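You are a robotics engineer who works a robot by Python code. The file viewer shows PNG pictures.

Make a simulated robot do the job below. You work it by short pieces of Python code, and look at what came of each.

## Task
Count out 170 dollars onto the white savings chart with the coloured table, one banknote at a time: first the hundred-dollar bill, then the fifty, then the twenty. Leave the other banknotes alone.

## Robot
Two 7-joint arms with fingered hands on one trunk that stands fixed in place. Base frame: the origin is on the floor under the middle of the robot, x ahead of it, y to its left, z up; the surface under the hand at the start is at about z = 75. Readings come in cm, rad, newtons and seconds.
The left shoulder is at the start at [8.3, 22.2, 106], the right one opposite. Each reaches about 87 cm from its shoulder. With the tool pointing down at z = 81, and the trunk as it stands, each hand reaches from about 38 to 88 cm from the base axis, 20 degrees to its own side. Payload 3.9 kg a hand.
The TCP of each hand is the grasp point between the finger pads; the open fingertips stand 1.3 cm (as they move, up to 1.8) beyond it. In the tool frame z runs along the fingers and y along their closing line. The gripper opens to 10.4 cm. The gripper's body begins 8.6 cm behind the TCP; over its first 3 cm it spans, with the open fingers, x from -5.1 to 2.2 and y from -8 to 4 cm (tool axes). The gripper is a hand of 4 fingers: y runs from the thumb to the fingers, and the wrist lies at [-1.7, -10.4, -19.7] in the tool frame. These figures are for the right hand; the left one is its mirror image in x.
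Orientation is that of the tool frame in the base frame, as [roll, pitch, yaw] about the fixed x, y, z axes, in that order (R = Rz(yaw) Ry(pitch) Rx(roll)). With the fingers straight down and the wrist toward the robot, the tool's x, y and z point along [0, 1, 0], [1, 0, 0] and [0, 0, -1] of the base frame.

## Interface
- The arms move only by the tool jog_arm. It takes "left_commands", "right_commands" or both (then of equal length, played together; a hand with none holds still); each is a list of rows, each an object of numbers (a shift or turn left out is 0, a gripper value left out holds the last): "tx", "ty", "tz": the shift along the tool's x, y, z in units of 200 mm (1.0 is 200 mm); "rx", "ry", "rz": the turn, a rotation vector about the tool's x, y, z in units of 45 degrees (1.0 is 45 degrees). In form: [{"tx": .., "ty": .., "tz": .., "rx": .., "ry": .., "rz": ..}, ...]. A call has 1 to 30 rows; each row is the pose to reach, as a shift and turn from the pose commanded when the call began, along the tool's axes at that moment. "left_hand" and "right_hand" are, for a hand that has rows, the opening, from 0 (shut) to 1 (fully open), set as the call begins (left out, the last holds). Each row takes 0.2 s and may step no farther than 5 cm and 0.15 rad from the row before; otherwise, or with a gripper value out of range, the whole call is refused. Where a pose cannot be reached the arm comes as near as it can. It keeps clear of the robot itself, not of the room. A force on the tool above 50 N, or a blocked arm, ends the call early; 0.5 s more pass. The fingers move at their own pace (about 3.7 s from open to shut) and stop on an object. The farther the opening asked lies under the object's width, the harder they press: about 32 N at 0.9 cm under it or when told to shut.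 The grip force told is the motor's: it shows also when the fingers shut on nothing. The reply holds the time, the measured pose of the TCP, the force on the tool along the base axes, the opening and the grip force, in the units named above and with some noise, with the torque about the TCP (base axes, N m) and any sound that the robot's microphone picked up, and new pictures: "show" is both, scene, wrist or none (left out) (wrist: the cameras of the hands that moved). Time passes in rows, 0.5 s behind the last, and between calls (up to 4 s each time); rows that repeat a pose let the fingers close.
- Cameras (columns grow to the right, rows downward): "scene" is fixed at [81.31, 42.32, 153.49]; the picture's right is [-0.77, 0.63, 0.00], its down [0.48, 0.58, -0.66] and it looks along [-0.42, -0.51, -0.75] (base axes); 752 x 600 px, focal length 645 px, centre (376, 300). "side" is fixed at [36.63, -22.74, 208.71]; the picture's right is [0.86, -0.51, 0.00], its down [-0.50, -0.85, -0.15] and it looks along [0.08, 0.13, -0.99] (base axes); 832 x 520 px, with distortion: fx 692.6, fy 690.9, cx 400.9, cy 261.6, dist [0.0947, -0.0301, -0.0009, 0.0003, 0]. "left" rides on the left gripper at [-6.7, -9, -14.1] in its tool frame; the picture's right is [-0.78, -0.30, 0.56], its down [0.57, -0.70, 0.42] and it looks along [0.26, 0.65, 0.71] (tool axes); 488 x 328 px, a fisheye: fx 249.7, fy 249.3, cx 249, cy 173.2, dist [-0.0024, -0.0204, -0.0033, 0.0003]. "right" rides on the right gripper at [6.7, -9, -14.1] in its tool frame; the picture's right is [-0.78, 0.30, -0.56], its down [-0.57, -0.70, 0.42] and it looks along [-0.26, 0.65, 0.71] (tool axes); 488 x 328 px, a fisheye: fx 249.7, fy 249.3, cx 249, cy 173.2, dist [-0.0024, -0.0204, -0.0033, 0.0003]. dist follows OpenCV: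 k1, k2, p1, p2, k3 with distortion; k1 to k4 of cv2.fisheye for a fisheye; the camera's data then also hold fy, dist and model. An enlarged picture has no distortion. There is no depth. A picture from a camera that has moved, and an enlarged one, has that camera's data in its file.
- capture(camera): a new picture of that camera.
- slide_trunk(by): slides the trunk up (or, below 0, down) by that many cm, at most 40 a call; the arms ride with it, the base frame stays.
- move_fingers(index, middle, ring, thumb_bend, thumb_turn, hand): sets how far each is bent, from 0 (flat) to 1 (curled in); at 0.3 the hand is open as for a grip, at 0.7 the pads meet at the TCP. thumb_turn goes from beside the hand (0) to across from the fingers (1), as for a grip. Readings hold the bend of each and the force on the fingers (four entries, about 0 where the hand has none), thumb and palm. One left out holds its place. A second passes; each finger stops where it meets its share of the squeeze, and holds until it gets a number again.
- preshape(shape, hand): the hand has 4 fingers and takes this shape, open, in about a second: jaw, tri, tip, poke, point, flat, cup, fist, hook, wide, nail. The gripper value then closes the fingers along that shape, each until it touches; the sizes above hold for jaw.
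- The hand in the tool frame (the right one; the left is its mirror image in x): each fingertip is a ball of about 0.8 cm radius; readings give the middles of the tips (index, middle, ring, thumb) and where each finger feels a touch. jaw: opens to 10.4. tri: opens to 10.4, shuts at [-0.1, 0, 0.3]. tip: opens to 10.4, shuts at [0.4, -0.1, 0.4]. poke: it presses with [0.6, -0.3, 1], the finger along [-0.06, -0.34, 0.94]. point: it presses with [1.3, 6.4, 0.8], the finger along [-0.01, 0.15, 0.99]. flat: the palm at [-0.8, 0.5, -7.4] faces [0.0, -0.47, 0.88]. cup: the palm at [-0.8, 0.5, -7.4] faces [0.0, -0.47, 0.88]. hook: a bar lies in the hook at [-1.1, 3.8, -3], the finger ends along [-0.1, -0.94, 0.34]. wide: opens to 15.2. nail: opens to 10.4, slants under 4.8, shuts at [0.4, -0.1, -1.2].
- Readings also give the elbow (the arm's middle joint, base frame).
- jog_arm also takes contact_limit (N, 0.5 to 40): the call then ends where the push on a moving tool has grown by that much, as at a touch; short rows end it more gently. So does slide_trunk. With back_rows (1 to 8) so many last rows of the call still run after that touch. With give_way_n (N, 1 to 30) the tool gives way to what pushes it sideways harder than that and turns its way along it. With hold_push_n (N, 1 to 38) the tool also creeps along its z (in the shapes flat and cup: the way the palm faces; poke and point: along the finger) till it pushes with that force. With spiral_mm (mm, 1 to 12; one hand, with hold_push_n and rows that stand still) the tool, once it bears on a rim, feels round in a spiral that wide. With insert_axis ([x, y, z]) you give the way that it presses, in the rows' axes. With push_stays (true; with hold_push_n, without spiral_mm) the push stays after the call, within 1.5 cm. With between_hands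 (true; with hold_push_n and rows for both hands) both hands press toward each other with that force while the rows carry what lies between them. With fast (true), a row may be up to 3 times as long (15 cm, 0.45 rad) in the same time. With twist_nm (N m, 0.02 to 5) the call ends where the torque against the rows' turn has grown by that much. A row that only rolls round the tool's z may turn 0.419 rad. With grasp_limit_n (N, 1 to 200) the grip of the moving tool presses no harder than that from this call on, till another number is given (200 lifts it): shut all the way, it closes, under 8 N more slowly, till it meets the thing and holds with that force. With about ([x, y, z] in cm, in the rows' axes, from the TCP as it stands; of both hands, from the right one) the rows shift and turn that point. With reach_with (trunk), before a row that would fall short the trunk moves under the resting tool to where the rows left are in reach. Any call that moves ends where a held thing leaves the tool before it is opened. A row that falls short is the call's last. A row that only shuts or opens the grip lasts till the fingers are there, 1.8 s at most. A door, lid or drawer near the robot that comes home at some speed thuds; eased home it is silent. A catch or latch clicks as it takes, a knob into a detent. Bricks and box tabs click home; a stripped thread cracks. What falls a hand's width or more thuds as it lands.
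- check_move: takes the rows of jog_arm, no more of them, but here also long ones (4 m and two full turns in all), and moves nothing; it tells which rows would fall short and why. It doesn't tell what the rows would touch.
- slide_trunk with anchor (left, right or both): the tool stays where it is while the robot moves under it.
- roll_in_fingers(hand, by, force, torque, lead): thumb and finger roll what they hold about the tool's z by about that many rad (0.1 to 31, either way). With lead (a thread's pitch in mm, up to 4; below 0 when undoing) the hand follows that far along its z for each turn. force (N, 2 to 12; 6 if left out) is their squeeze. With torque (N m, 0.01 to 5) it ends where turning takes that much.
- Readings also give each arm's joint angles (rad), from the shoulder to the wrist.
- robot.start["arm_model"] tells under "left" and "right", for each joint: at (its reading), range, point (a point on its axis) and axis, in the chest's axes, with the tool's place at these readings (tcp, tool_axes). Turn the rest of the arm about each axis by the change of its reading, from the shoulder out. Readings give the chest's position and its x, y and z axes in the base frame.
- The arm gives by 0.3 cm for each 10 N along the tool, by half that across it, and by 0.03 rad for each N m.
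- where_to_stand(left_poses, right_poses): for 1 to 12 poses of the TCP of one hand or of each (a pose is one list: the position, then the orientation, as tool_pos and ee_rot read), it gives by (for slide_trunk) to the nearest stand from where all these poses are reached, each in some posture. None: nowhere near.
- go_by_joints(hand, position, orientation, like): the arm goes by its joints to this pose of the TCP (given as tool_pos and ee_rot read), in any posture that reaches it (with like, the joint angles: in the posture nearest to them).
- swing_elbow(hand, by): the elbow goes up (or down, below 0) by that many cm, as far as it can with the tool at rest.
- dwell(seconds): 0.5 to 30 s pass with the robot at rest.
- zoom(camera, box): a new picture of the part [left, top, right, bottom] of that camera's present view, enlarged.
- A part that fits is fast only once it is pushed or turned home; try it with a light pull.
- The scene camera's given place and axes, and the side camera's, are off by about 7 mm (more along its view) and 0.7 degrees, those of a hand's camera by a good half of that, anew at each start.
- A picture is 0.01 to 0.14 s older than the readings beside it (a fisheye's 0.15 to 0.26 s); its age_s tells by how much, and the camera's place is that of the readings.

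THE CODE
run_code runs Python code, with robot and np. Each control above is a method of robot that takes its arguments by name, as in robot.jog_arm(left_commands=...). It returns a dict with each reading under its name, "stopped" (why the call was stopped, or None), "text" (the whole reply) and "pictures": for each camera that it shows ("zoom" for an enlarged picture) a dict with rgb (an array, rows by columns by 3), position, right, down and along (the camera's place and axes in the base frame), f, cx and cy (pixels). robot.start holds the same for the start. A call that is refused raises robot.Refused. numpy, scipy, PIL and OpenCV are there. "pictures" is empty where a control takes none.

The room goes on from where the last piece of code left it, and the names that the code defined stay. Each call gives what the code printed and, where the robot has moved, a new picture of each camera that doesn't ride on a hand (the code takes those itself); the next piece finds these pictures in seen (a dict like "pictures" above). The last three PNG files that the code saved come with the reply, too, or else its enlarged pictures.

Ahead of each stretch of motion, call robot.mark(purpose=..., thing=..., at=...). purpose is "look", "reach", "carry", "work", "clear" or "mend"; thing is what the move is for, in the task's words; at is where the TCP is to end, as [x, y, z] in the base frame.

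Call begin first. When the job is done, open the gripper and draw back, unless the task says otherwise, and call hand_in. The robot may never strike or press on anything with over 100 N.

Request:
begin()

```text
The code runs in /workdir/runs/start0.
clock: 0.0
left_tool_pos: [55.15, 3.65, 92.99]
left_ee_rot: [-3.141, -0.001, 1.57]
left_wrist_force: [-0.3, 0.1, 0.0]
left_wrist_torque: [0.03, 0.01, 0.02]
left_gripper_width: 10.4
left_grasp_force: 0.0
left_shape: jaw
left_bend: [0.3, 0.3, 0.3, 0.3, 0.98]
left_finger forces: [0.0, 0.1, 0.0, 0.0, 0.0, 0.0]
left_fingertips: [[-1.24, 5.88, 0.3], [1.05, 6.0, 0.38], [3.56, 5.95, -0.09], [-0.04, -5.96, 0.03]]
left_joint angles: [0.688, -0.098, -0.379, 1.934, -0.157, -2.007, 0.506]
left_elbow: [26.98, 15.86, 84.72]
right_tool_pos: [46.76, -38.6, 96.95]
right_ee_rot: [-3.141, 0.001, 1.571]
right_wrist_force: [-0.1, 0.3, 0.0]
right_wrist_torque: [0.01, 0.02, -0.03]
right_gripper_width: 10.36
right_grasp_force: 0.0
right_shape: jaw
right_bend: [0.3, 0.3, 0.3, 0.3, 0.98]
right_finger forces: [0.0, 0.1, 0.0, 0.0, 0.1, 0.1]
right_fingertips: [[1.16, 5.88, 0.31], [-1.08, 5.99, 0.39], [-3.52, 6.0, -0.03], [-0.02, -6.01, 0.08]]
right_joint angles: [-0.063, 1.237, 0.489, 2.316, 1.232, -1.56, 0.541]
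right_elbow: [8.18, -50.36, 97.11]
trunk travel left (down, up): [-50.8, 43.2]
chest position: [0.01, 0.0, 105.56]
chest axes: [[1.0, -0.0002, -0.0001], [0.0002, 1.0, 0.0002], [0.0001, -0.0002, 1.0]]
at 0 s; pictures: scene, side
```

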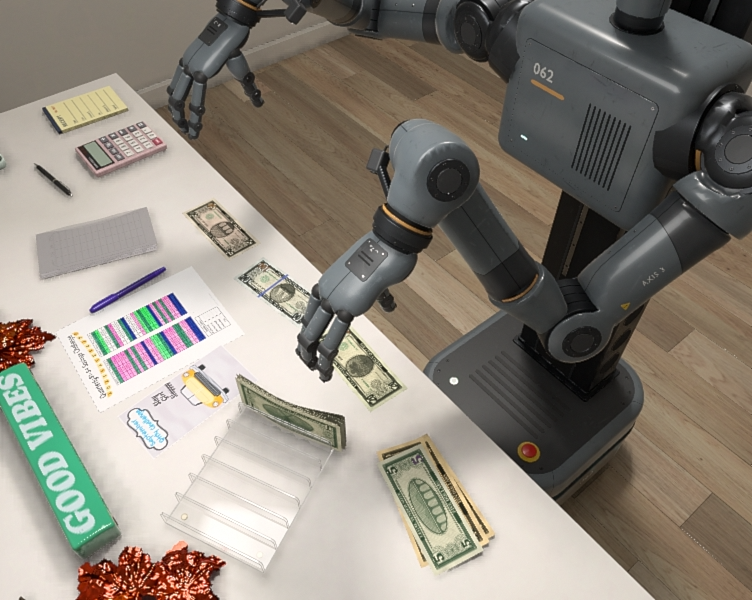

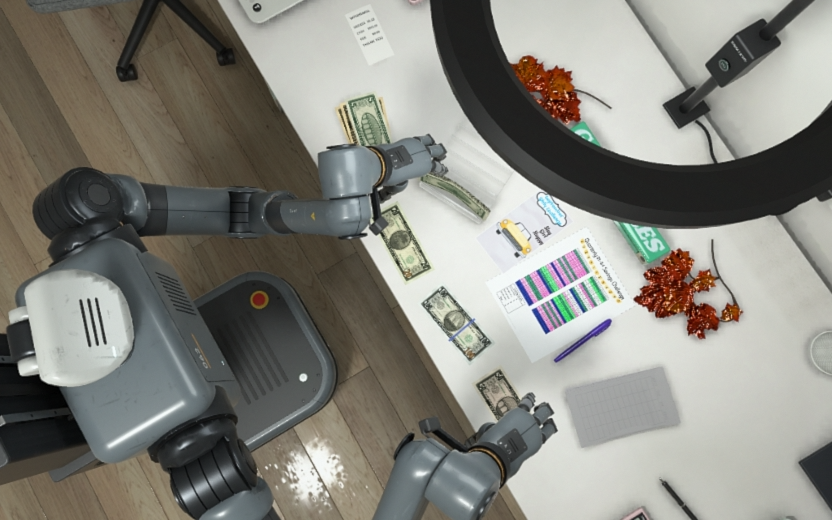

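```python
from PIL import Image
print(robot.start.keys())
P=robot.start['pictures']
for k,v in P.items():
    print(k,{a:b for a,b in v.items() if a!='rgb'})
z1=robot.zoom(camera='side',box=[360,190,540,430])
z2=robot.zoom(camera='scene',box=[170,180,420,420])
z3=robot.zoom(camera='side',box=[460,190,660,390])
for z in (z1,z2,z3):
    v=z['pictures']['zoom'];print(v['rgb'].shape,{a:b for a,b in v.items() if a!='rgb'})
print(robot.start['arm_model'])
```

```text
dict_keys(['stopped', 'text', 'clock', 'left_tool_pos', 'left_ee_rot', 'left_wrist_force', 'left_wrist_torque', 'left_gripper_width', 'left_grasp_force', 'left_shape', 'left_bend', 'left_finger forces', 'left_fingertips', 'left_joint angles', 'left_elbow', 'right_tool_pos', 'right_ee_rot', 'right_wrist_force', 'right_wrist_torque', 'right_gripper_width', 'right_grasp_force', 'right_shape', 'right_bend', 'right_finger forces', 'right_fingertips', 'right_joint angles', 'right_elbow', 'trunk travel left (down, up)', 'chest position', 'chest axes', 'pictures', 'arm_model'])
scene {'position': array([ 81.31,  42.32, 153.49]), 'right': array([-0.7734,  0.6339,  0.    ]), 'down': array([ 0.4751,  0.5796, -0.6621]), 'along': array([-0.4198, -0.5121, -0.7494]), 'f': 644.7, 'cx': 376.0, 'cy': 300.0, 'age_s': 0.091}
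right {'position': array([ 37.78, -31.87, 110.96]), 'right': array([ 0.2974, -0.7748,  0.5578]), 'down': array([-0.7007, -0.5741, -0.4238]), 'along': array([ 0.6486, -0.2648, -0.7136]), 'f': 249.7, 'cx': 249.0, 'cy': 173.2, 'fy': 249.3, 'dist': array([-0.0024, -0.0204, -0.0033,  0.0003]), 'model': 'fisheye', 'age_s': 0.218}
left {'position': array([ 46.23,  -3.17, 107.14]), 'right': array([-0.2952, -0.7758, -0.5575]), 'down': array([-0.701 ,  0.5724, -0.4254]), 'along': array([ 0.6491,  0.2653, -0.7129]), 'f': 249.7, 'cx': 249.0, 'cy': 173.2, 'fy': 249.3, 'dist': array([-0.0024, -0.0204, -0.0033,  0.0003]), 'model': 'fisheye', 'age_s': 0.172}
side {'position': array([ 36.63, -22.74, 208.71]), 'right': array([ 0.8622, -0.5066,  0.    ]), 'down': array([-0.5008, -0.8524, -0.1506]), 'along': array([ 0.0763,  0.1299, -0.9886]), 'f': 692.6, 'cx': 400.9, 'cy': 261.6, 'fy': 690.9, 'dist': array([ 0.0947, -0.0301, -0.0009,  0.0003,  0.    ]), 'model': 'radial', 'age_s': 0.117}
(518, 832, 3) {'position': array([ 36.63, -22.74, 208.71]), 'right': array([ 0.8622, -0.5066,  0.    ]), 'down': array([-0.5008, -0.8524, -0.1506]), 'along': array([ 0.0763,  0.1299, -0.9886]), 'f': 1498.1, 'cx': 310.3, 'cy': 154.9, 'age_s': 0.117}
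(600, 752, 3) {'position': array([ 81.31,  42.32, 153.49]), 'right': array([-0.7734,  0.6339,  0.    ]), 'down': array([ 0.4751,  0.5796, -0.6621]), 'along': array([-0.4198, -0.5121, -0.7494]), 'f': 1611.7, 'cx': 578.5, 'cy': 300.0, 'age_s': 0.091}
(518, 832, 3) {'position': array([ 36.63, -22.74, 208.71]), 'right': array([ 0.8622, -0.5066,  0.    ]), 'down': array([-0.5008, -0.8524, -0.1506]), 'along': array([ 0.0763,  0.1299, -0.9886]), 'f': 1796.5, 'cx': 7.7, 'cy': 185.7, 'age_s': 0.117}
{'left': {'at': [0.68714, -0.09791, -0.37821, 1.93365, -0.15656, -2.00626, 0.50702], 'range': [[-1.15192, 2.96706], [-0.40143, 2.56563], [-2.56563, 2.56563], [0.03491, 2.51327], [-2.86234, 2.86234], [-2.00713, 2.00713], [-3.00197, 3.00197]], 'point': [[6.98, 15.37, 0.01], [8.29, 22.18, 0.45], [13.36, 20.8, -6.45], [27.07, 15.98, -20.85], [33.5, 10.17, -13.59], [44.67, 5.34, 7.07], [47.98, 5.34, 2.68]], 'axis': [[0.0, -0.9554, -0.2954], [0.773, -0.1874, 0.6061], [-0.5849, 0.1597, 0.7952], [-0.5138, -0.8316, -0.2109], [-0.3792, 0.4406, -0.8137], [-0.3876, -0.8741, -0.2928], [-0.6019, -0.0006, 0.7986]], 'slides': [False, False, False, False, False, False, False], 'tcp': [55.12, 3.67, -12.59], 'tool_axes': [[-0.0002, 1.0, 0.0006], [1.0, 0.0002, 0.0001], [0.0001, 0.0006, -1.0]]}, 'right': {'at': [-0.06248, 1.23814, 0.48852, 2.31623, 1.23185, -1.56085, 0.54123], 'range': [[-1.15192, 2.96706], [-0.40143, 2.56563], [-2.56563, 2.56563], [0.03491, 2.51327], [-2.86234, 2.86234], [-2.00713, 2.00713], [-3.00197, 3.00197]], 'point': [[6.98, -15.34, 0.01], [6.86, -22.29, 0.02], [6.54, -30.48, -2.81], [8.48, -50.12, -8.23], [17.76, -46.9, -2.62], [36.29, -40.21, 11.05], [39.6, -40.21, 6.66]], 'axis': [[0.0, -0.9553, 0.2957], [-0.9981, 0.0185, 0.0596], [-0.0369, -0.9449, -0.3254], [-0.424, -0.28, 0.8613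], [0.69, 0.5161, 0.5075], [0.4123, -0.8565, 0.3105], [0.6018, 0.0001, -0.7987]], 'slides': [False, False, False, False, False, False, False], 'tcp': [46.73, -38.53, -8.6], 'tool_axes': [[-0.001, 1.0, -0.0006], [1.0, 0.001, 0.0], [0.0, -0.0006, -1.0]]}}
at 0 s; pictures: 002_zoom.png, 003_zoom.png, 004_zoom.png
```

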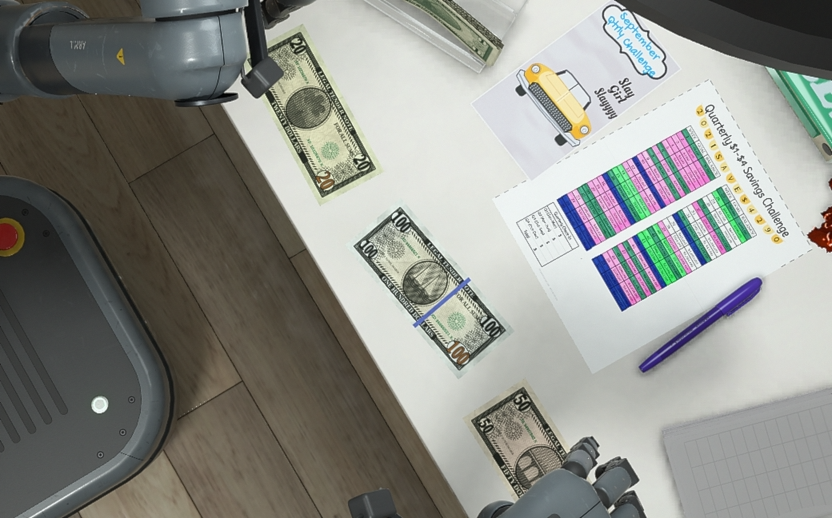

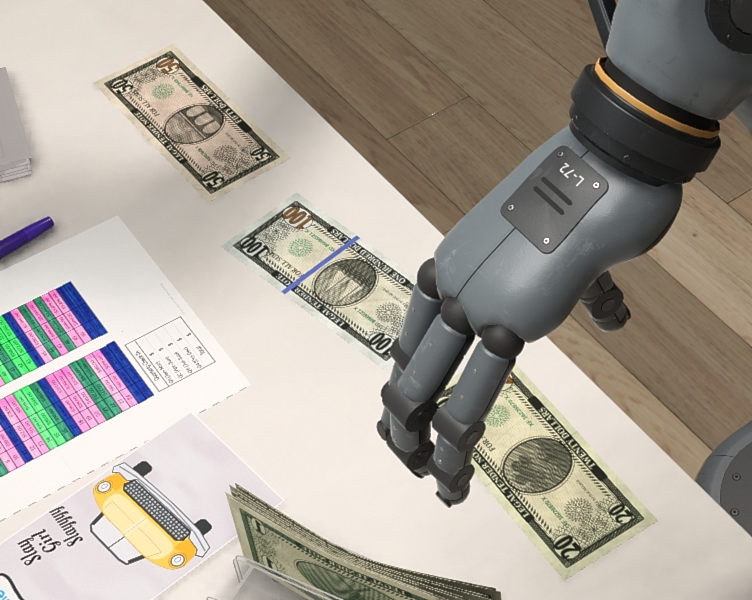

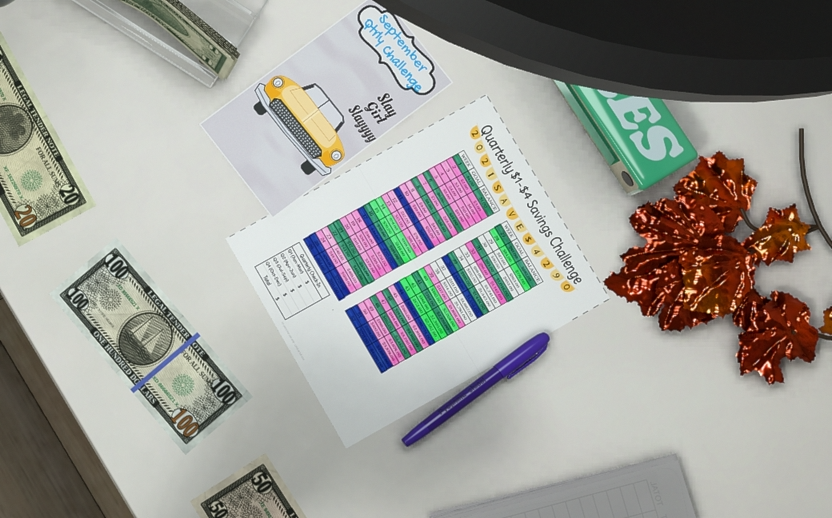

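```python
import cv2
from scipy.spatial.transform import Rotation as Rot
def proj(c,Pw):
    Pw=np.asarray(Pw,float); d=Pw-np.asarray(c['position'])
    x=d@c['right']; y=d@c['down']; z=d@c['along']
    a=x/z;b=y/z
    fy=c.get('fy',c['f']); m=c.get('model')
    if m=='radial':
        k1,k2,p1,p2,k3=c['dist']; r2=a*a+b*b; s=1+k1*r2+k2*r2**2+k3*r2**3
        a,b=a*s+2*p1*a*b+p2*(r2+2*a*a), b*s+p1*(r2+2*b*b)+2*p2*a*b
    elif m=='fisheye':
        k=c['dist']; r=np.sqrt(x*x+y*y)+1e-9; th=np.arctan2(r,z)
        td=th*(1+k[0]*th**2+k[1]*th**4+k[2]*th**6+k[3]*th**8)
        a=x/r*td;b=y/r*td
    return np.stack([c['cx']+c['f']*a,c['cy']+fy*b],-1)
def ray(c,uv):
    uv=np.asarray(uv,float).reshape(-1,1,2)
    K=np.array([[c['f'],0,c['cx']],[0,c.get('fy',c['f']),c['cy']],[0,0,1]])
    m=c.get('model')
    if m=='radial': n=cv2.undistortPoints(uv,K,np.array(c['dist']))
    elif m=='fisheye': n=cv2.fisheye.undistortPoints(uv,K,np.array(c['dist']))
    else: n=cv2.undistortPoints(uv,K,None)
    n=n.reshape(-1,2)
    d=n[:,:1]*c['right']+n[:,1:]*c['down']+c['along']
    return d/np.linalg.norm(d,axis=1,keepdims=True)
def onz(c,uv,z=75.):
    d=ray(c,uv); t=(z-c['position'][2])/d[:,2]
    return c['position']+d*t[:,None]
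def ortho(c,x0,x1,y0,y1,z=75.,s=15,grid=5):
    # image: up=+x, left=+y
    xs=x1-(np.arange(int((x1-x0)*s))+.5)/s; ys=y1-(np.arange(int((y1-y0)*s))+.5)/s
    X,Y=np.meshgrid(xs,ys,indexing='ij')
    uv=proj(c,np.stack([X,Y,np.full_like(X,z)],-1)).astype(np.float32)
    im=cv2.remap(np.ascontiguousarray(c['rgb']),uv[...,0]-.5,uv[...,1]-.5,cv2.INTER_CUBIC)
    if grid:
        ov=im.copy()
        for x in np.arange(np.ceil(x0/grid)*grid,x1,grid):
            r=int((x1-x)*s); cv2.line(ov,(0,r),(im.shape[1],r),(255,0,0),1)
        for y in np.arange(np.ceil(y0/grid)*grid,y1,grid):
            r=int((y1-y)*s); cv2.line(ov,(r,0),(r,im.shape[0]),(255,0,0),1)
        im=cv2.addWeighted(im,.7,ov,.3,0)
        for x in np.arange(np.ceil(x0/grid)*grid,x1,grid):
            cv2.putText(im,'%g'%x,(2,int((x1-x)*s)-2),0,.4,(200,0,0),1)
        for y in np.arange(np.ceil(y0/grid)*grid,y1,grid):
            cv2.putText(im,'%g'%y,(int((y1-y)*s)+2,12),0,.4,(200,0,0),1)
    return im
def save(im,n): Image.fromarray(im).save(n)
zs=robot.zoom(camera='side',box=[340,170,680,450])['pictures']['zoom']
zc=robot.zoom(camera='scene',box=[40,170,440,450])['pictures']['zoom']
save(ortho(zs,35,85,-48,12),'o_side.png'); save(ortho(zc,35,85,-48,12),'o_scene.png')
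save(np.vstack([cv2.resize(P['left']['rgb'],None,fx=1.7,fy=1.7),cv2.resize(P['right']['rgb'],None,fx=1.7,fy=1.7)]),'w.png')
```

```text
at 0 s; pictures: o_side.png, o_scene.png, w.png
```

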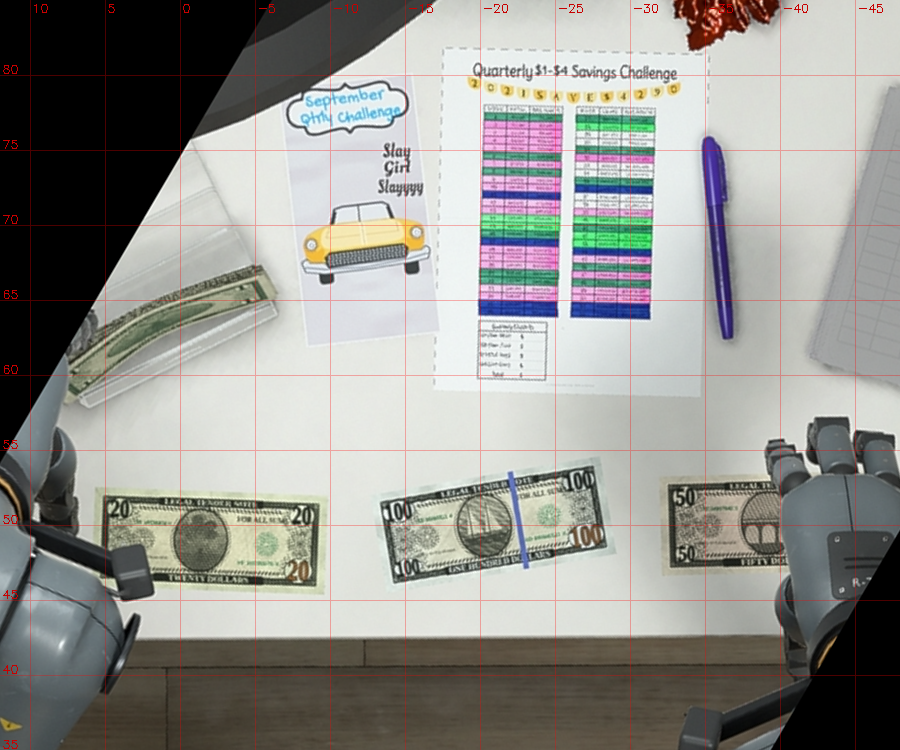

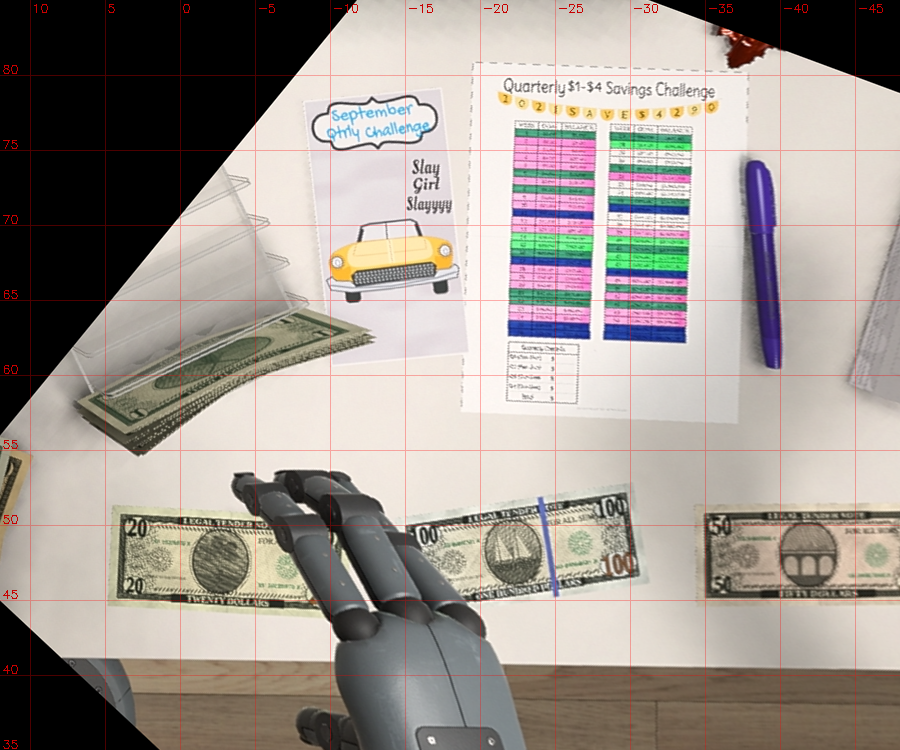

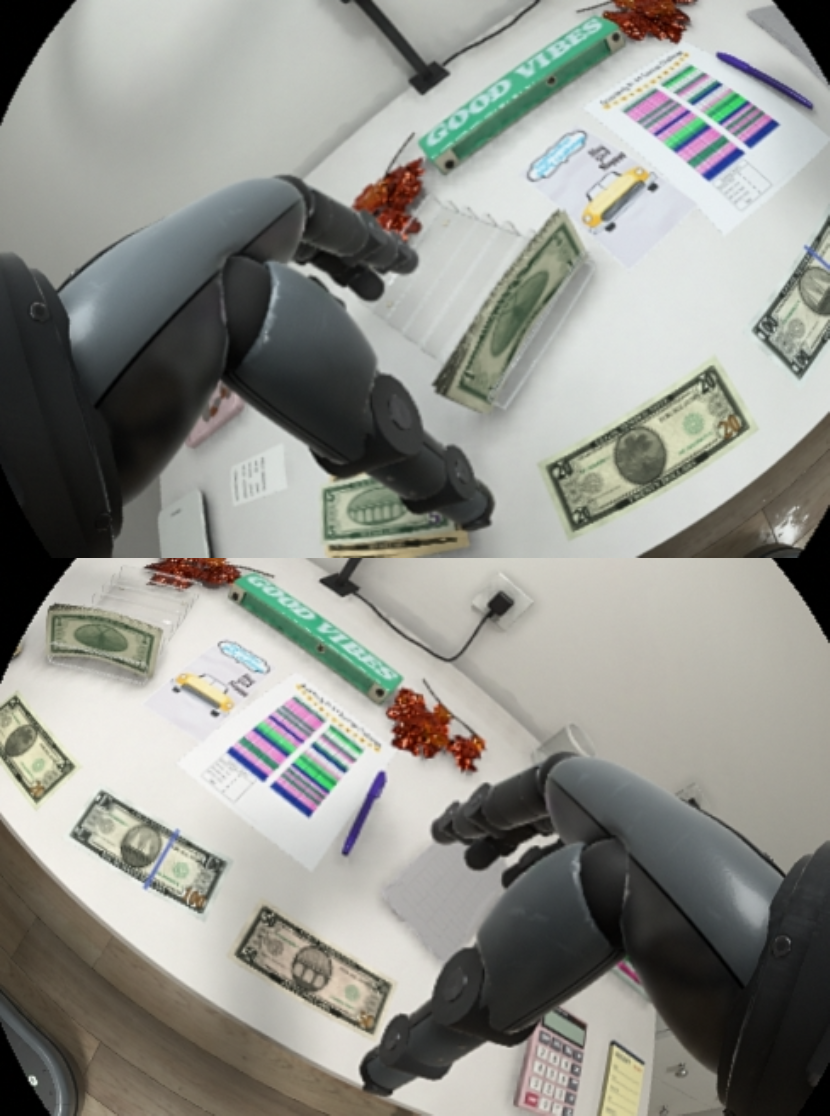

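```python
zr=robot.zoom(camera='right',box=[10,50,260,300])['pictures']['zoom']
zl=robot.zoom(camera='left',box=[290,20,488,325])['pictures']['zoom']
print(zr['rgb'].shape, {a:b for a,b in zr.items() if a!='rgb'})
print(zl['rgb'].shape, {a:b for a,b in zl.items() if a!='rgb'})
save(ortho(P['right'],35,85,-52,8),'o_r.png'); save(ortho(P['left'],35,85,-48,12),'o_l.png'); save(ortho(zr,35,85,-52,8),'o_zr.png')
```

```text
(488, 488, 3) {'position': array([ 37.78, -31.87, 110.96]), 'right': array([ 0.2974, -0.7748,  0.5578]), 'down': array([-0.7007, -0.5741, -0.4238]), 'along': array([ 0.6486, -0.2648, -0.7136]), 'f': 113.8, 'cx': 243.8, 'cy': 243.8, 'age_s': 0.218}
(488, 488, 3) {'position': array([ 46.23,  -3.17, 107.14]), 'right': array([-0.2952, -0.7758, -0.5575]), 'down': array([-0.701 ,  0.5724, -0.4254]), 'along': array([ 0.6491,  0.2653, -0.7129]), 'f': 113.8, 'cx': 243.8, 'cy': 243.8, 'age_s': 0.172}
at 0 s; pictures: o_r.png, o_l.png, o_zr.png
```

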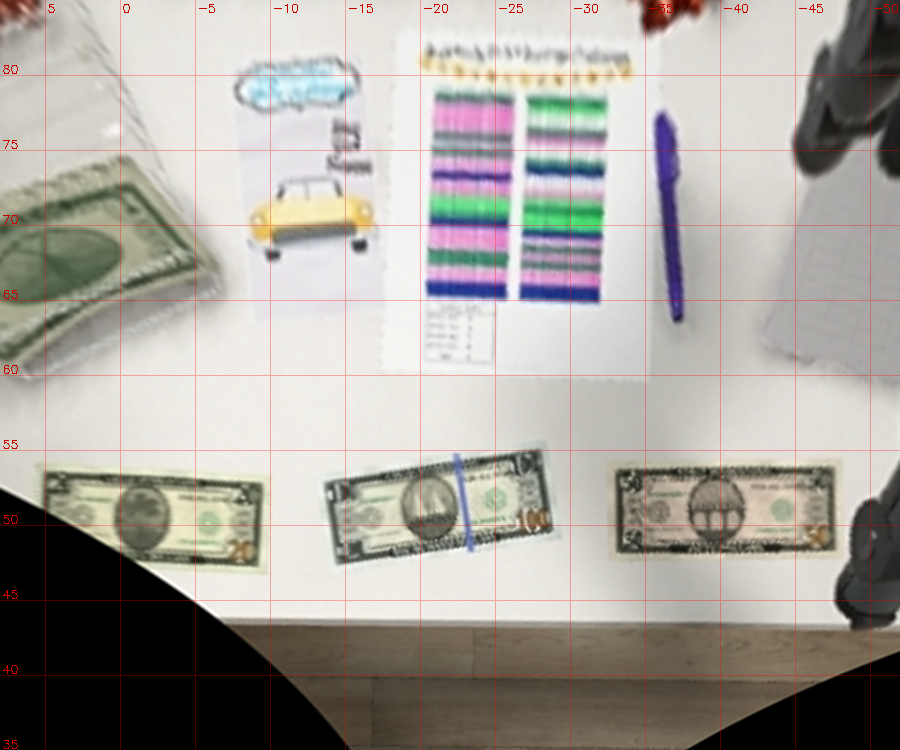

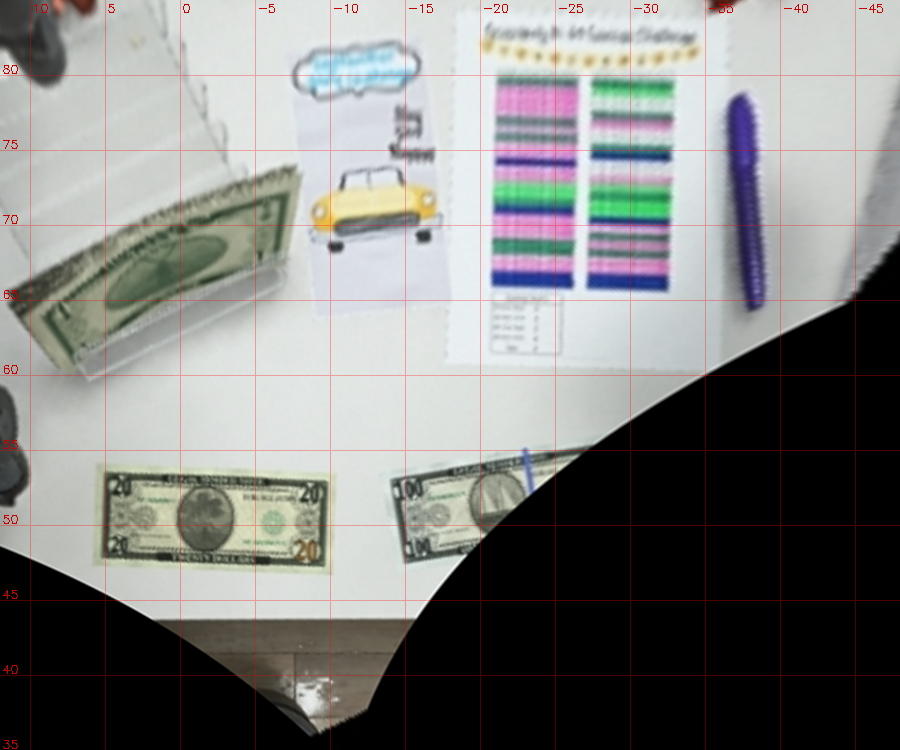

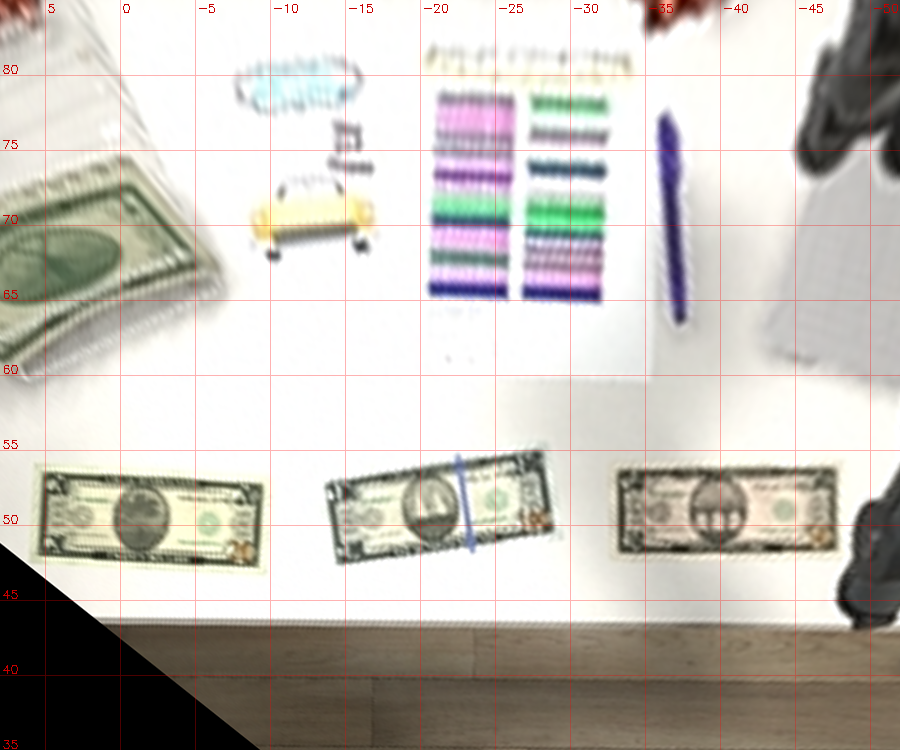

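```python
from scipy.optimize import least_squares
cams={'side':zs,'scene':zc,'right':P['right'],'left':P['left']}
X0,X1,Y0,Y1,S=35,90,-56,14,12
O={k:cv2.GaussianBlur(ortho(c,X0,X1,Y0,Y1,s=S,grid=0),(0,0),1.5 if k in('side','scene') else .6) for k,c in cams.items()}
def px(x,y): return int(round((Y1-y)*S)),int(round((X1-x)*S))
# seeds in right camera's map
seeds=[(51,-20.6),(52,-14.8),(48.5,-15.2),(54,-27),(50.3,-27.6),(52.8,-34),(49,-34),(51,-39.8),(53,-46.7),(49,-46.7),(50.5,-1.4),(52,-8.5),(48.3,-8.3),(52.5,4),(65.8,-21),(65.5,-31.5),(78,-21.5),(78,-32),(70,-26.3),(70,-9.7),(70.5,-16),(79.3,-12)]
vis={'side':lambda x,y:not(y<-38 and x<57) and not (y>2 and x<50),'scene':lambda x,y: not(-18<y<-5 and x<56),'left':lambda x,y: x>60 or y>-16,'right':lambda x,y:True}
obs=[]
for i,(x,y) in enumerate(seeds):
    u,v=px(x,y);h=20;w=45
    T=O['right'][v-h:v+h,u-h:u+h]
    for k in cams:
        if not vis[k](x,y): continue
        I=O[k][v-h-w:v+h+w,u-h-w:u+h+w]
        r=cv2.matchTemplate(I,T,cv2.TM_CCOEFF_NORMED); _,m,_,l=cv2.minMaxLoc(r)
        du,dv=l[0]-w,l[1]-w
        p=[X1-(v+dv)/S,Y1-(u+du)/S,75]
        print(i,k,round(m,2),np.round(p[:2],2),end=' | ')
        if m>.7: obs.append((i,k,proj(cams[k],p)))
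    print()
names=list(cams)
def adj(c,d):
    c=dict(c);R=Rot.from_rotvec(d[3:]).as_matrix()
    c['position']=c['position']+d[:3]
    for a in('right','down','along'): c[a]=R@c[a]
    return c
def res(q):
    z=q[0];D=q[1:25].reshape(4,6);pts=q[25:].reshape(-1,2)
    C={k:adj(cams[k],D[j]) for j,k in enumerate(names)}
    r=[(proj(C[k],[*pts[i],z])-uv)/(1.0 if k in('side','scene') else .5) for i,k,uv in obs]
    for j,k in enumerate(names):
        s=1 if k in('side','scene') else .55
        r.append(D[j,:3]/(.5*s)); r.append(D[j,3:]/(np.radians(.5)*s))
    r.append([(z-75)/1.])
    return np.concatenate(r)
q0=np.r_[75,np.zeros(24),np.array(seeds).ravel()]
sol=least_squares(res,q0,loss='soft_l1');q=sol.x
print('z',q[0],'cost',sol.cost,len(obs));D=q[1:25].reshape(4,6);print(np.round(np.c_[D[:,:3],np.degrees(D[:,3:])],2))
cov=np.linalg.inv(sol.jac.T@sol.jac);print(np.sqrt(np.diag(cov))[[0,25,26]])
DD={k:D[j] for j,k in enumerate(names)};ZT=q[0]
save(ortho(adj(zs,DD['side']),35,85,-52,8,z=ZT),'o_side.png'); save(ortho(adj(zc,DD['scene']),35,85,-52,8,z=ZT),'o_scene.png')
```

```text
0 side 0.98 [ 49.83 -20.25] | 0 scene 0.97 [ 48.08 -22.17] | 0 right 1.0 [ 51.   -20.58] | 
1 side 0.98 [ 50.75 -14.58] | 1 right 1.0 [ 52.   -14.83] | 1 left 0.97 [ 52.25 -15.25] | 
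2 side 0.98 [ 47.25 -14.92] | 2 right 1.0 [ 48.5  -15.17] | 2 left 0.98 [ 48.58 -15.67] | 
3 side 0.98 [ 52.92 -26.58] | 3 scene 0.97 [ 51.08 -28.75] | 3 right 1.0 [ 54. -27.] | 
4 side 0.98 [ 49.25 -27.17] | 4 scene 0.97 [ 47.42 -29.33] | 4 right 1.0 [ 50.33 -27.58] | 
5 side 0.98 [ 51.83 -33.5 ] | 5 scene 0.98 [ 49.92 -35.92] | 5 right 1.0 [ 52.83 -34.  ] | 
6 side 0.98 [ 48.08 -33.58] | 6 scene 0.99 [ 46.   -35.92] | 6 right 1.0 [ 49. -34.] | 
7 scene 0.94 [ 48. -42.] | 7 right 1.0 [ 51.   -39.83] | 
8 scene 0.98 [ 50.08 -49.  ] | 8 right 1.0 [ 53.   -46.67] | 
9 scene 0.98 [ 46.   -49.08] | 9 right 1.0 [ 49.   -46.67] | 
10 side 0.98 [49.   -1.33] | 10 scene 0.94 [47.58 -2.67] | 10 right 1.0 [50.5  -1.42] | 10 left 0.89 [50.42 -1.67] | 
11 side 0.98 [50.58 -8.25] | 11 right 1.0 [52.  -8.5] | 11 left 0.98 [52.08 -8.83] | 
12 side 0.99 [47.   -8.17] | 12 right 1.0 [48.33 -8.33] | 12 left 0.98 [48.33 -8.75] | 
13 side 0.88 [50.92  4.  ] | 13 scene 0.89 [49.67  2.92] | 13 right 1.0 [52.5  4. ] | 13 left 0.87 [52.42  3.92] | 
14 side 0.99 [ 64.58 -20.42] | 14 scene 0.99 [ 63.17 -22.42] | 14 right 1.0 [ 65.83 -21.  ] | 14 left 0.99 [ 66.5  -21.33] | 
15 side 0.99 [ 64.42 -30.83] | 15 scene 0.98 [ 62.83 -33.25] | 15 right 1.0 [ 65.5 -31.5] | 15 left 0.99 [ 66.33 -32.08] | 
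16 side 0.97 [ 76.75 -20.75] | 16 scene 0.96 [ 75.67 -22.83] | 16 right 1.0 [ 78.  -21.5] | 16 left 0.99 [ 79.08 -21.67] | 
17 side 0.97 [ 76.83 -31.25] | 17 scene 0.97 [ 75.58 -33.67] | 17 right 1.0 [ 78. -32.] | 17 left 0.98 [ 79.17 -32.42] | 
18 side 0.98 [ 68.83 -25.67] | 18 scene 0.98 [ 67.42 -27.92] | 18 right 1.0 [ 70.   -26.33] | 18 left 0.99 [ 70.83 -26.75] | 
19 side 0.97 [68.42 -9.25] | 19 scene 0.94 [ 67.25 -11.  ] | 19 right 1.0 [70.   -9.67] | 19 left 0.97 [70.58 -9.75] | 
20 side 0.96 [ 69.08 -15.5 ] | 20 scene 0.95 [ 67.83 -17.33] | 20 right 1.0 [ 70.5 -16. ] | 20 left 0.97 [ 71.17 -16.25] | 
21 side 0.78 [ 77.75 -11.33] | 21 scene 0.73 [ 76.75 -13.17] | 21 right 1.0 [ 79.33 -12.  ] | 21 left 0.9 [ 80.25 -12.  ] | 
z 75.63654603654884 cost 11.462339628486765 73
[[ 0.15 -0.12  0.2  -0.06 -0.36 -0.15]
 [ 0.78 -0.62 -0.22  0.73 -0.4   0.54]
 [-0.02  0.08  0.24 -0.16 -0.13  0.67]
 [-0.18  0.08 -0.36 -0.07  0.2  -0.17]]
[0.43472492 0.24343542 0.23309386]
at 0 s; pictures: o_side.png, o_scene.png
```

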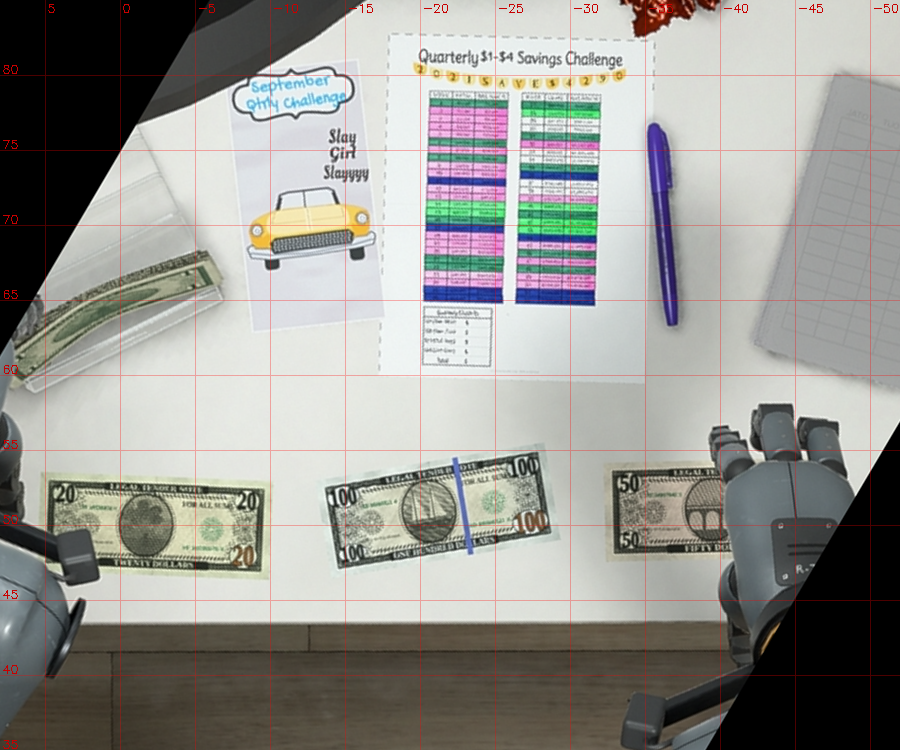

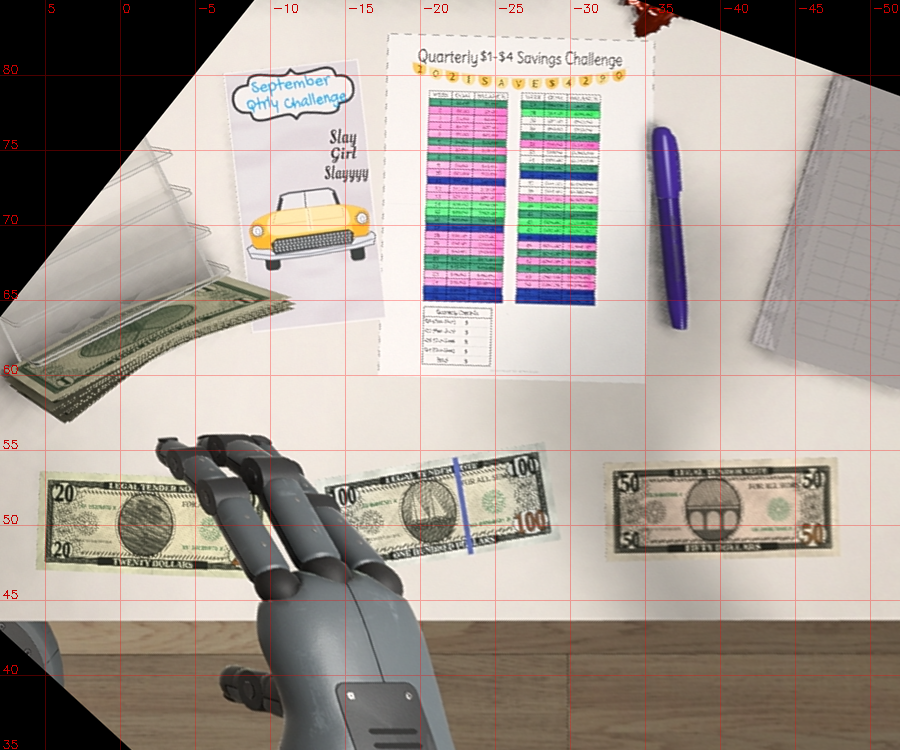

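```python
a=robot.zoom(camera='scene',box=[170,185,280,272])
b=robot.zoom(camera='scene',box=[220,245,330,333])
c=robot.zoom(camera='scene',box=[310,320,440,424])
```

```text
at 0 s; pictures: 009_zoom.png, 010_zoom.png, 011_zoom.png
```

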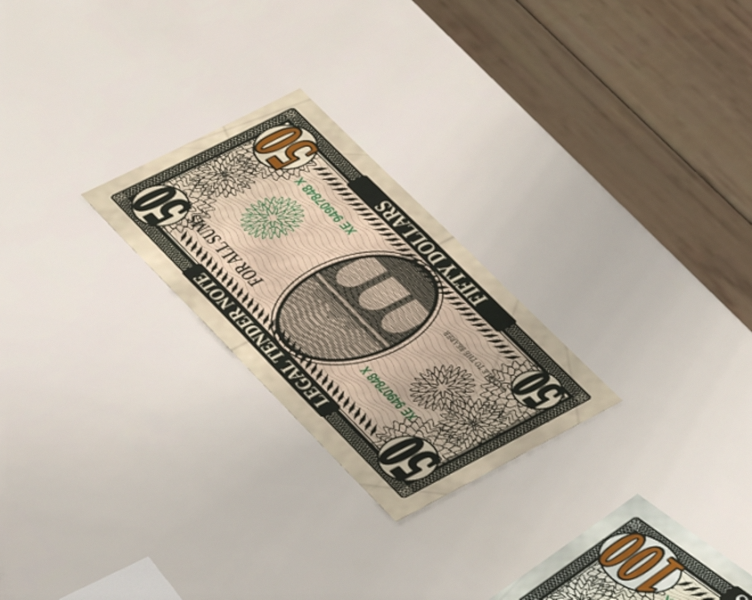

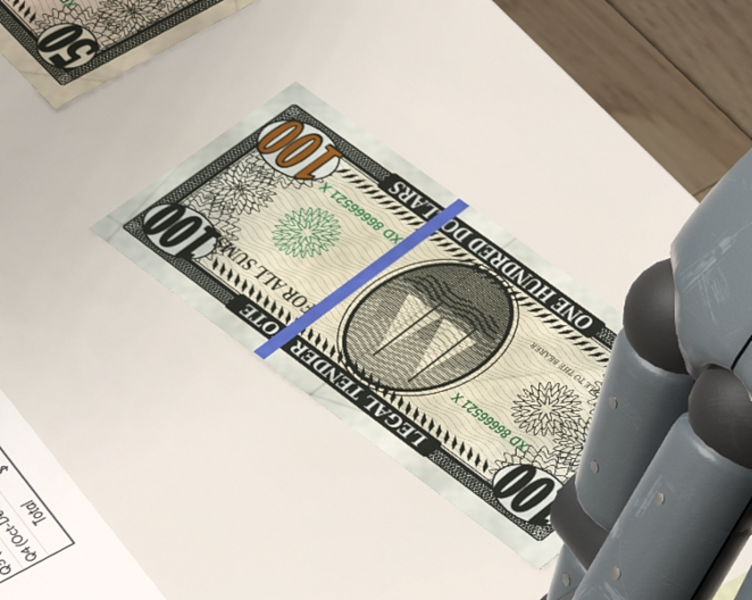

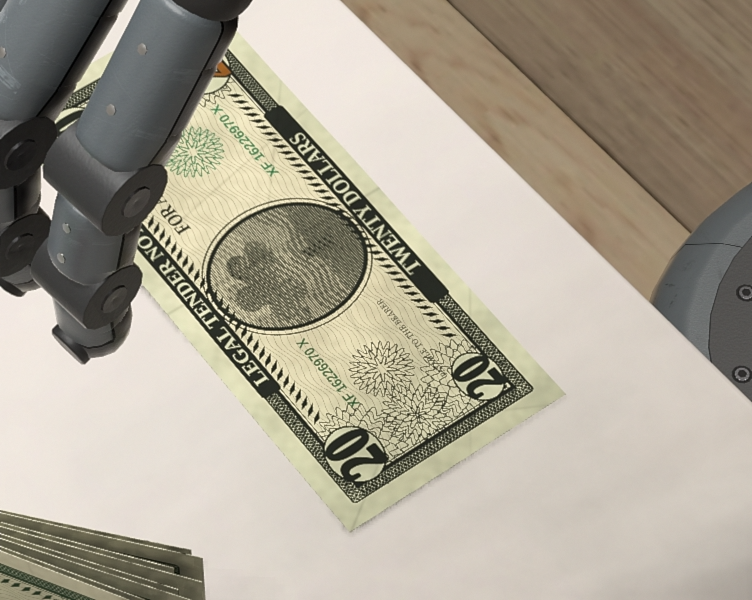

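```python
R0=np.array([[0,1,0],[1,0,0],[0,0,-1.]]).T
def RR(th,ps=0): return Rot.from_euler('z',ps,degrees=True).as_matrix()@Rot.from_euler('y',-th,degrees=True).as_matrix()@R0
def eul(R): return Rot.from_matrix(R).as_euler('xyz')
last=robot.start
def cur(h='right'): return np.array(last[h+'_tool_pos'],float),Rot.from_euler('xyz',last[h+'_ee_rot']).as_matrix()
def rows(poses,base=None):
    p0,Rb=base if base is not None else cur()
    out=[]
    for p,R in poses:
        t=Rb.T@(np.asarray(p)-p0)/20; r=Rot.from_matrix(Rb.T@R).as_rotvec()/(np.pi/4)
        out.append(dict(zip(('tx','ty','tz','rx','ry','rz'),map(float,np.r_[t,r]))))
    return out
def ease(n): 
    u=np.arange(1,n+1)/n; return .5-.5*np.cos(np.pi*u)
def bez(pts,s):
    pts=[np.asarray(p,float) for p in pts]
    while len(pts)>1: pts=[a*(1-s)+b*s for a,b in zip(pts,pts[1:])]
    return pts[0]
def path(ctrl,n):  # ctrl rows: x,y,z,theta,yaw
    return [(v[:3],RR(v[3],v[4])) for v in (bez(ctrl,s) for s in ease(n))]
def tips(h='right'):
    p,R=cur(h); return p+np.array(last[h+'_fingertips'])@R.T
def rep(r):
    global last; last=r
    print('\n'.join(l for l in r['text'].split('\n') if not l.startswith('left_') and not l.startswith('chest axes')))
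    print('tips world',np.round(tips(),2).tolist())
FT=np.array([0.04,5.94,0.35])
XE=43.5
for nm,(x,y,ps) in {'100':(50.9,-21.1,8.6),'50':(51,-40.1,1.3),'20':(50,-2.3,-2)}.items():
    R=RR(48,ps); p=np.array([x,y,76.2])-R@FT
    R2=RR(48,0); p2=np.array([44.3,y,76.2])-R2@FT
    R3=RR(60,0); p3=np.array([42.4,y,75.9])
    print(nm,p.round(1),p2.round(1),robot.where_to_stand(right_poses=[[*p,*eul(R)],[*p2,*eul(R2)],[*p3,*eul(R3)]])['text'])
    print(robot.check_move(right_commands=rows([(p,R),(p2,R2),(p3,R3),(p3+[0,0,7],R3),([75,-26.4,80.5],RR(25,0))]))['text'])
```

```text
100 [ 46.7 -21.8  72. ] [ 40.1 -21.1  72. ] by: 0.0
every row is in reach
right fingertips at the last pose, as now bent (base frame): [[80.5, -25.1, 82.7], [80.6, -27.4, 82.7], [80.3, -29.8, 83.0], [69.6, -26.3, 77.9]]
50 [ 46.8 -40.2  72. ] [ 40.1 -40.1  72. ] by: 0.0
every row is in reach
right fingertips at the last pose, as now bent (base frame): [[80.5, -25.1, 82.7], [80.6, -27.4, 82.7], [80.3, -29.8, 83.0], [69.6, -26.3, 77.9]]
20 [45.8 -2.2 72. ] [40.1 -2.3 72. ] by: 0.0
right hand would fall short: row 1, 2, 3, 4, 5 (row 1: the arm would meet the robot's body; short by 32.8 cm and 0.628 rad; another posture of the arm reaches the last pose; with reach_with the robot looks for a place from which the rows are in reach)
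right fingertips at the last pose, as now bent (base frame): [[80.5, -25.1, 82.7], [80.6, -27.4, 82.7], [80.3, -29.8, 83.0], [69.6, -26.3, 77.9]]
at 0 s; pictures: scene, side
```

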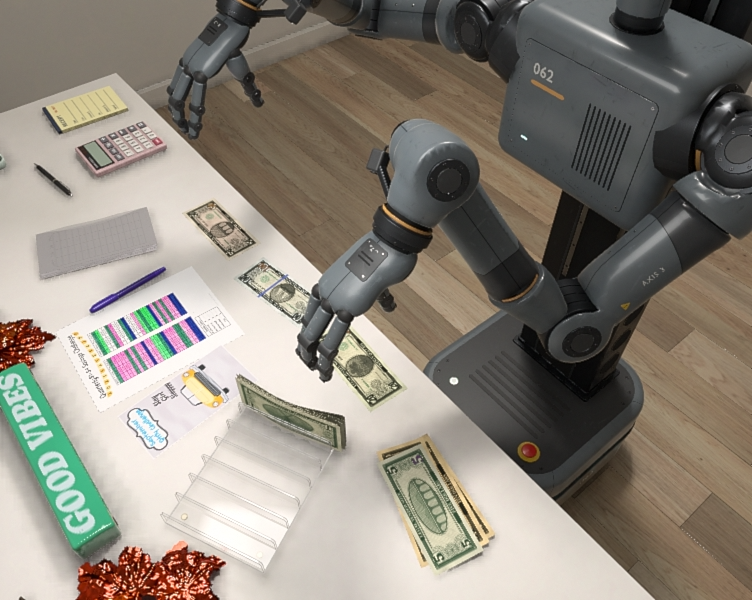

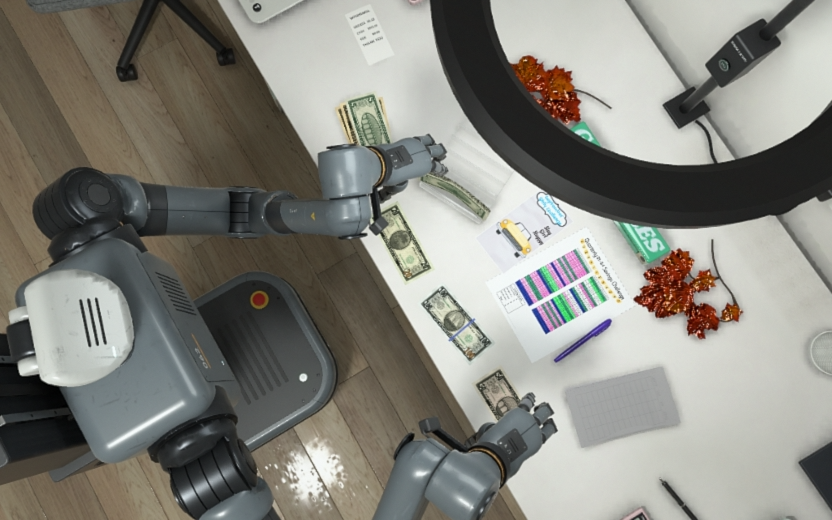

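```python
p0,_=cur()
R=RR(48,8.6); pT=np.array([50.9,-21.1,76.2])-R@FT
pre=pT+[-1.5,0,2.0]
ps=path([[*p0,0,0],[44,-24,90,35,6],[42.5,-22,79,48,8.6],[*pre,48,8.6]],14)
for p,Rk in ps: print(np.round(p+Rk@[0,-6,.1],1),np.round(p+Rk@FT,1))
rw=rows(ps); ck=robot.check_move(right_commands=rw)['text']; print(ck)
if ck.startswith('every'):
    robot.mark(purpose='reach',thing='hundred-dollar bill',at=pT.tolist())
    r=robot.jog_arm(right_commands=rw,show='wrist'); rep(r); cmd=ps[-1]
    w=robot.capture(camera='right')['pictures']['right']
    save(cv2.resize(w['rgb'],None,fx=2,fy=2,interpolation=cv2.INTER_CUBIC),'w.png')
```

```text
[ 40.7 -38.1  96.5] [ 52.6 -38.   96.5]
[ 40.4 -36.6  95.3] [ 52.3 -36.4  96.1]
[ 40.  -34.4  93.3] [ 51.8 -34.   95.3]
[ 39.7 -31.9  90.8] [ 51.1 -31.3  94.1]
[ 39.4 -29.4  87.7] [ 50.3 -28.5  92.5]
[ 39.2 -27.1  84.4] [ 49.5 -26.1  90.4]
[ 39.2 -25.3  81. ] [ 48.8 -24.2  88.1]
[ 39.4 -24.   77.9] [ 48.4 -22.8  85.6]
[ 39.7 -23.2  75.2] [ 48.3 -22.   83.4]
[ 40.1 -22.7  73. ] [ 48.4 -21.5  81.5]
[ 40.5 -22.5  71.4] [ 48.7 -21.3  80. ]
[ 40.9 -22.4  70.3] [ 49.  -21.1  79. ]
[ 41.2 -22.4  69.7] [ 49.3 -21.1  78.4]
[ 41.3 -22.4  69.5] [ 49.4 -21.1  78.2]
right hand would fall short: row 4, 5, 6, 7, 8, 9, 10, 11, 12, 13, 14 (row 4: the arm would meet the robot's body; short by 2.3 cm and 0.087 rad; another posture of the arm reaches the last pose; with reach_with the robot looks for a place from which the rows are in reach)
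right fingertips at the last pose, as now bent (base frame): [[49.1, -19.9, 78.2], [49.6, -22.1, 78.2], [49.6, -24.6, 78.4], [41.3, -22.3, 69.5]]
at 0 s; pictures: scene, side
```

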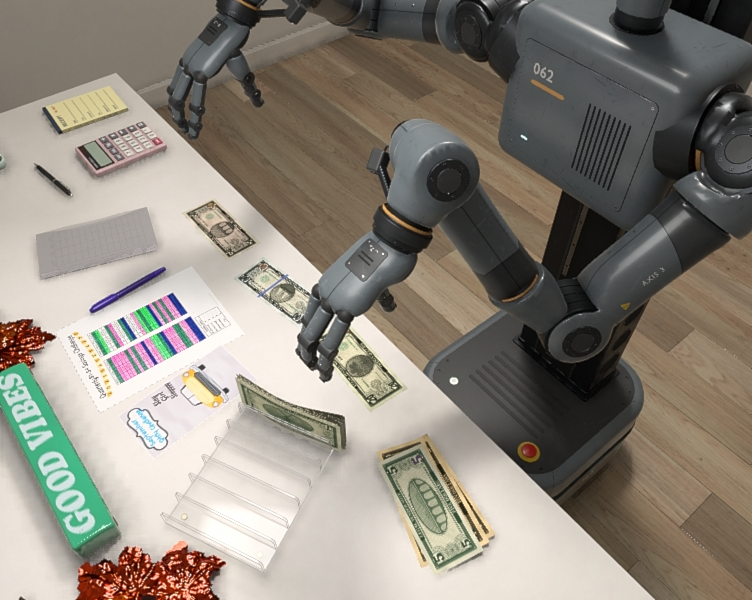

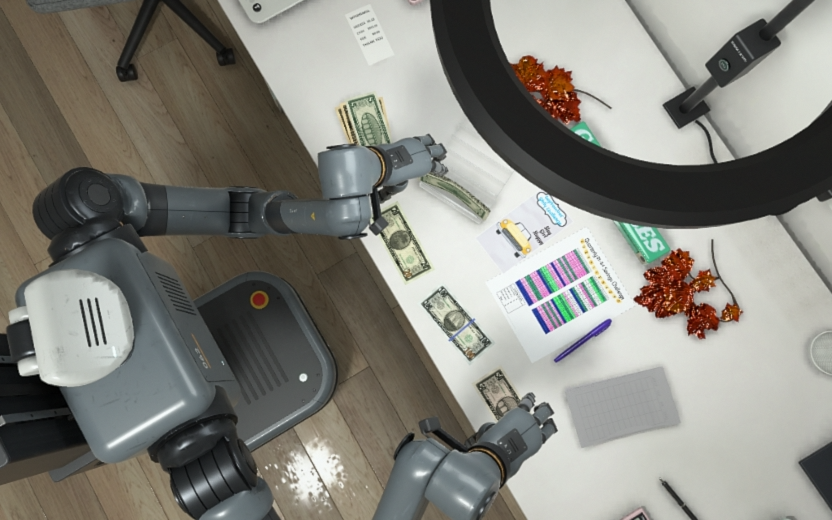

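```python
ps=path([[*p0,0,0],[47,-31,86,15,3],[42.5,-22,78,46,8.6],[*pre,48,8.6]],14)
for p,Rk in ps: print(np.round(p+Rk@[0,-6,.1],1),np.round(p+Rk@FT,1))
rw=rows(ps); ck=robot.check_move(right_commands=rw)['text']; print(ck)
if ck.startswith('every'):
    robot.mark(purpose='reach',thing='hundred-dollar bill',at=pT.tolist())
    r=robot.jog_arm(right_commands=rw,show='wrist'); rep(r); cmd=ps[-1]
    w=robot.capture(camera='right')['pictures']['right']
    save(cv2.resize(w['rgb'],None,fx=2,fy=2,interpolation=cv2.INTER_CUBIC),'w.png')
```

```text
[ 40.8 -38.3  96.4] [ 52.7 -38.3  96.2]
[ 40.8 -37.5  95. ] [ 52.7 -37.4  95.2]
[ 40.7 -36.2  92.8] [ 52.6 -35.9  93.7]
[ 40.6 -34.4  90. ] [ 52.4 -34.   91.8]
[ 40.4 -32.3  86.7] [ 51.9 -31.7  89.6]
[ 40.1 -30.1  83.2] [ 51.2 -29.2  87.5]
[ 39.9 -27.9  79.9] [ 50.4 -26.9  85.4]
[ 39.8 -26.   76.9] [ 49.6 -24.8  83.6]
[ 39.9 -24.4  74.4] [ 49.1 -23.2  81.9]
[ 40.2 -23.4  72.4] [ 48.8 -22.1  80.6]
[ 40.5 -22.7  71.1] [ 48.9 -21.5  79.5]
[ 40.9 -22.5  70.1] [ 49.1 -21.2  78.8]
[ 41.2 -22.4  69.7] [ 49.3 -21.1  78.3]
[ 41.3 -22.4  69.5] [ 49.4 -21.1  78.2]
right hand would fall short: row 5 (row 5: the arm would meet the robot's body; short by 1.2 cm and 0.035 rad; another posture of the arm reaches the last pose; with reach_with the robot looks for a place from which the rows are in reach)
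right fingertips at the last pose, as now bent (base frame): [[49.1, -19.9, 78.2], [49.6, -22.1, 78.2], [49.6, -24.6, 78.4], [41.3, -22.3, 69.5]]
at 0 s; pictures: scene, side
```

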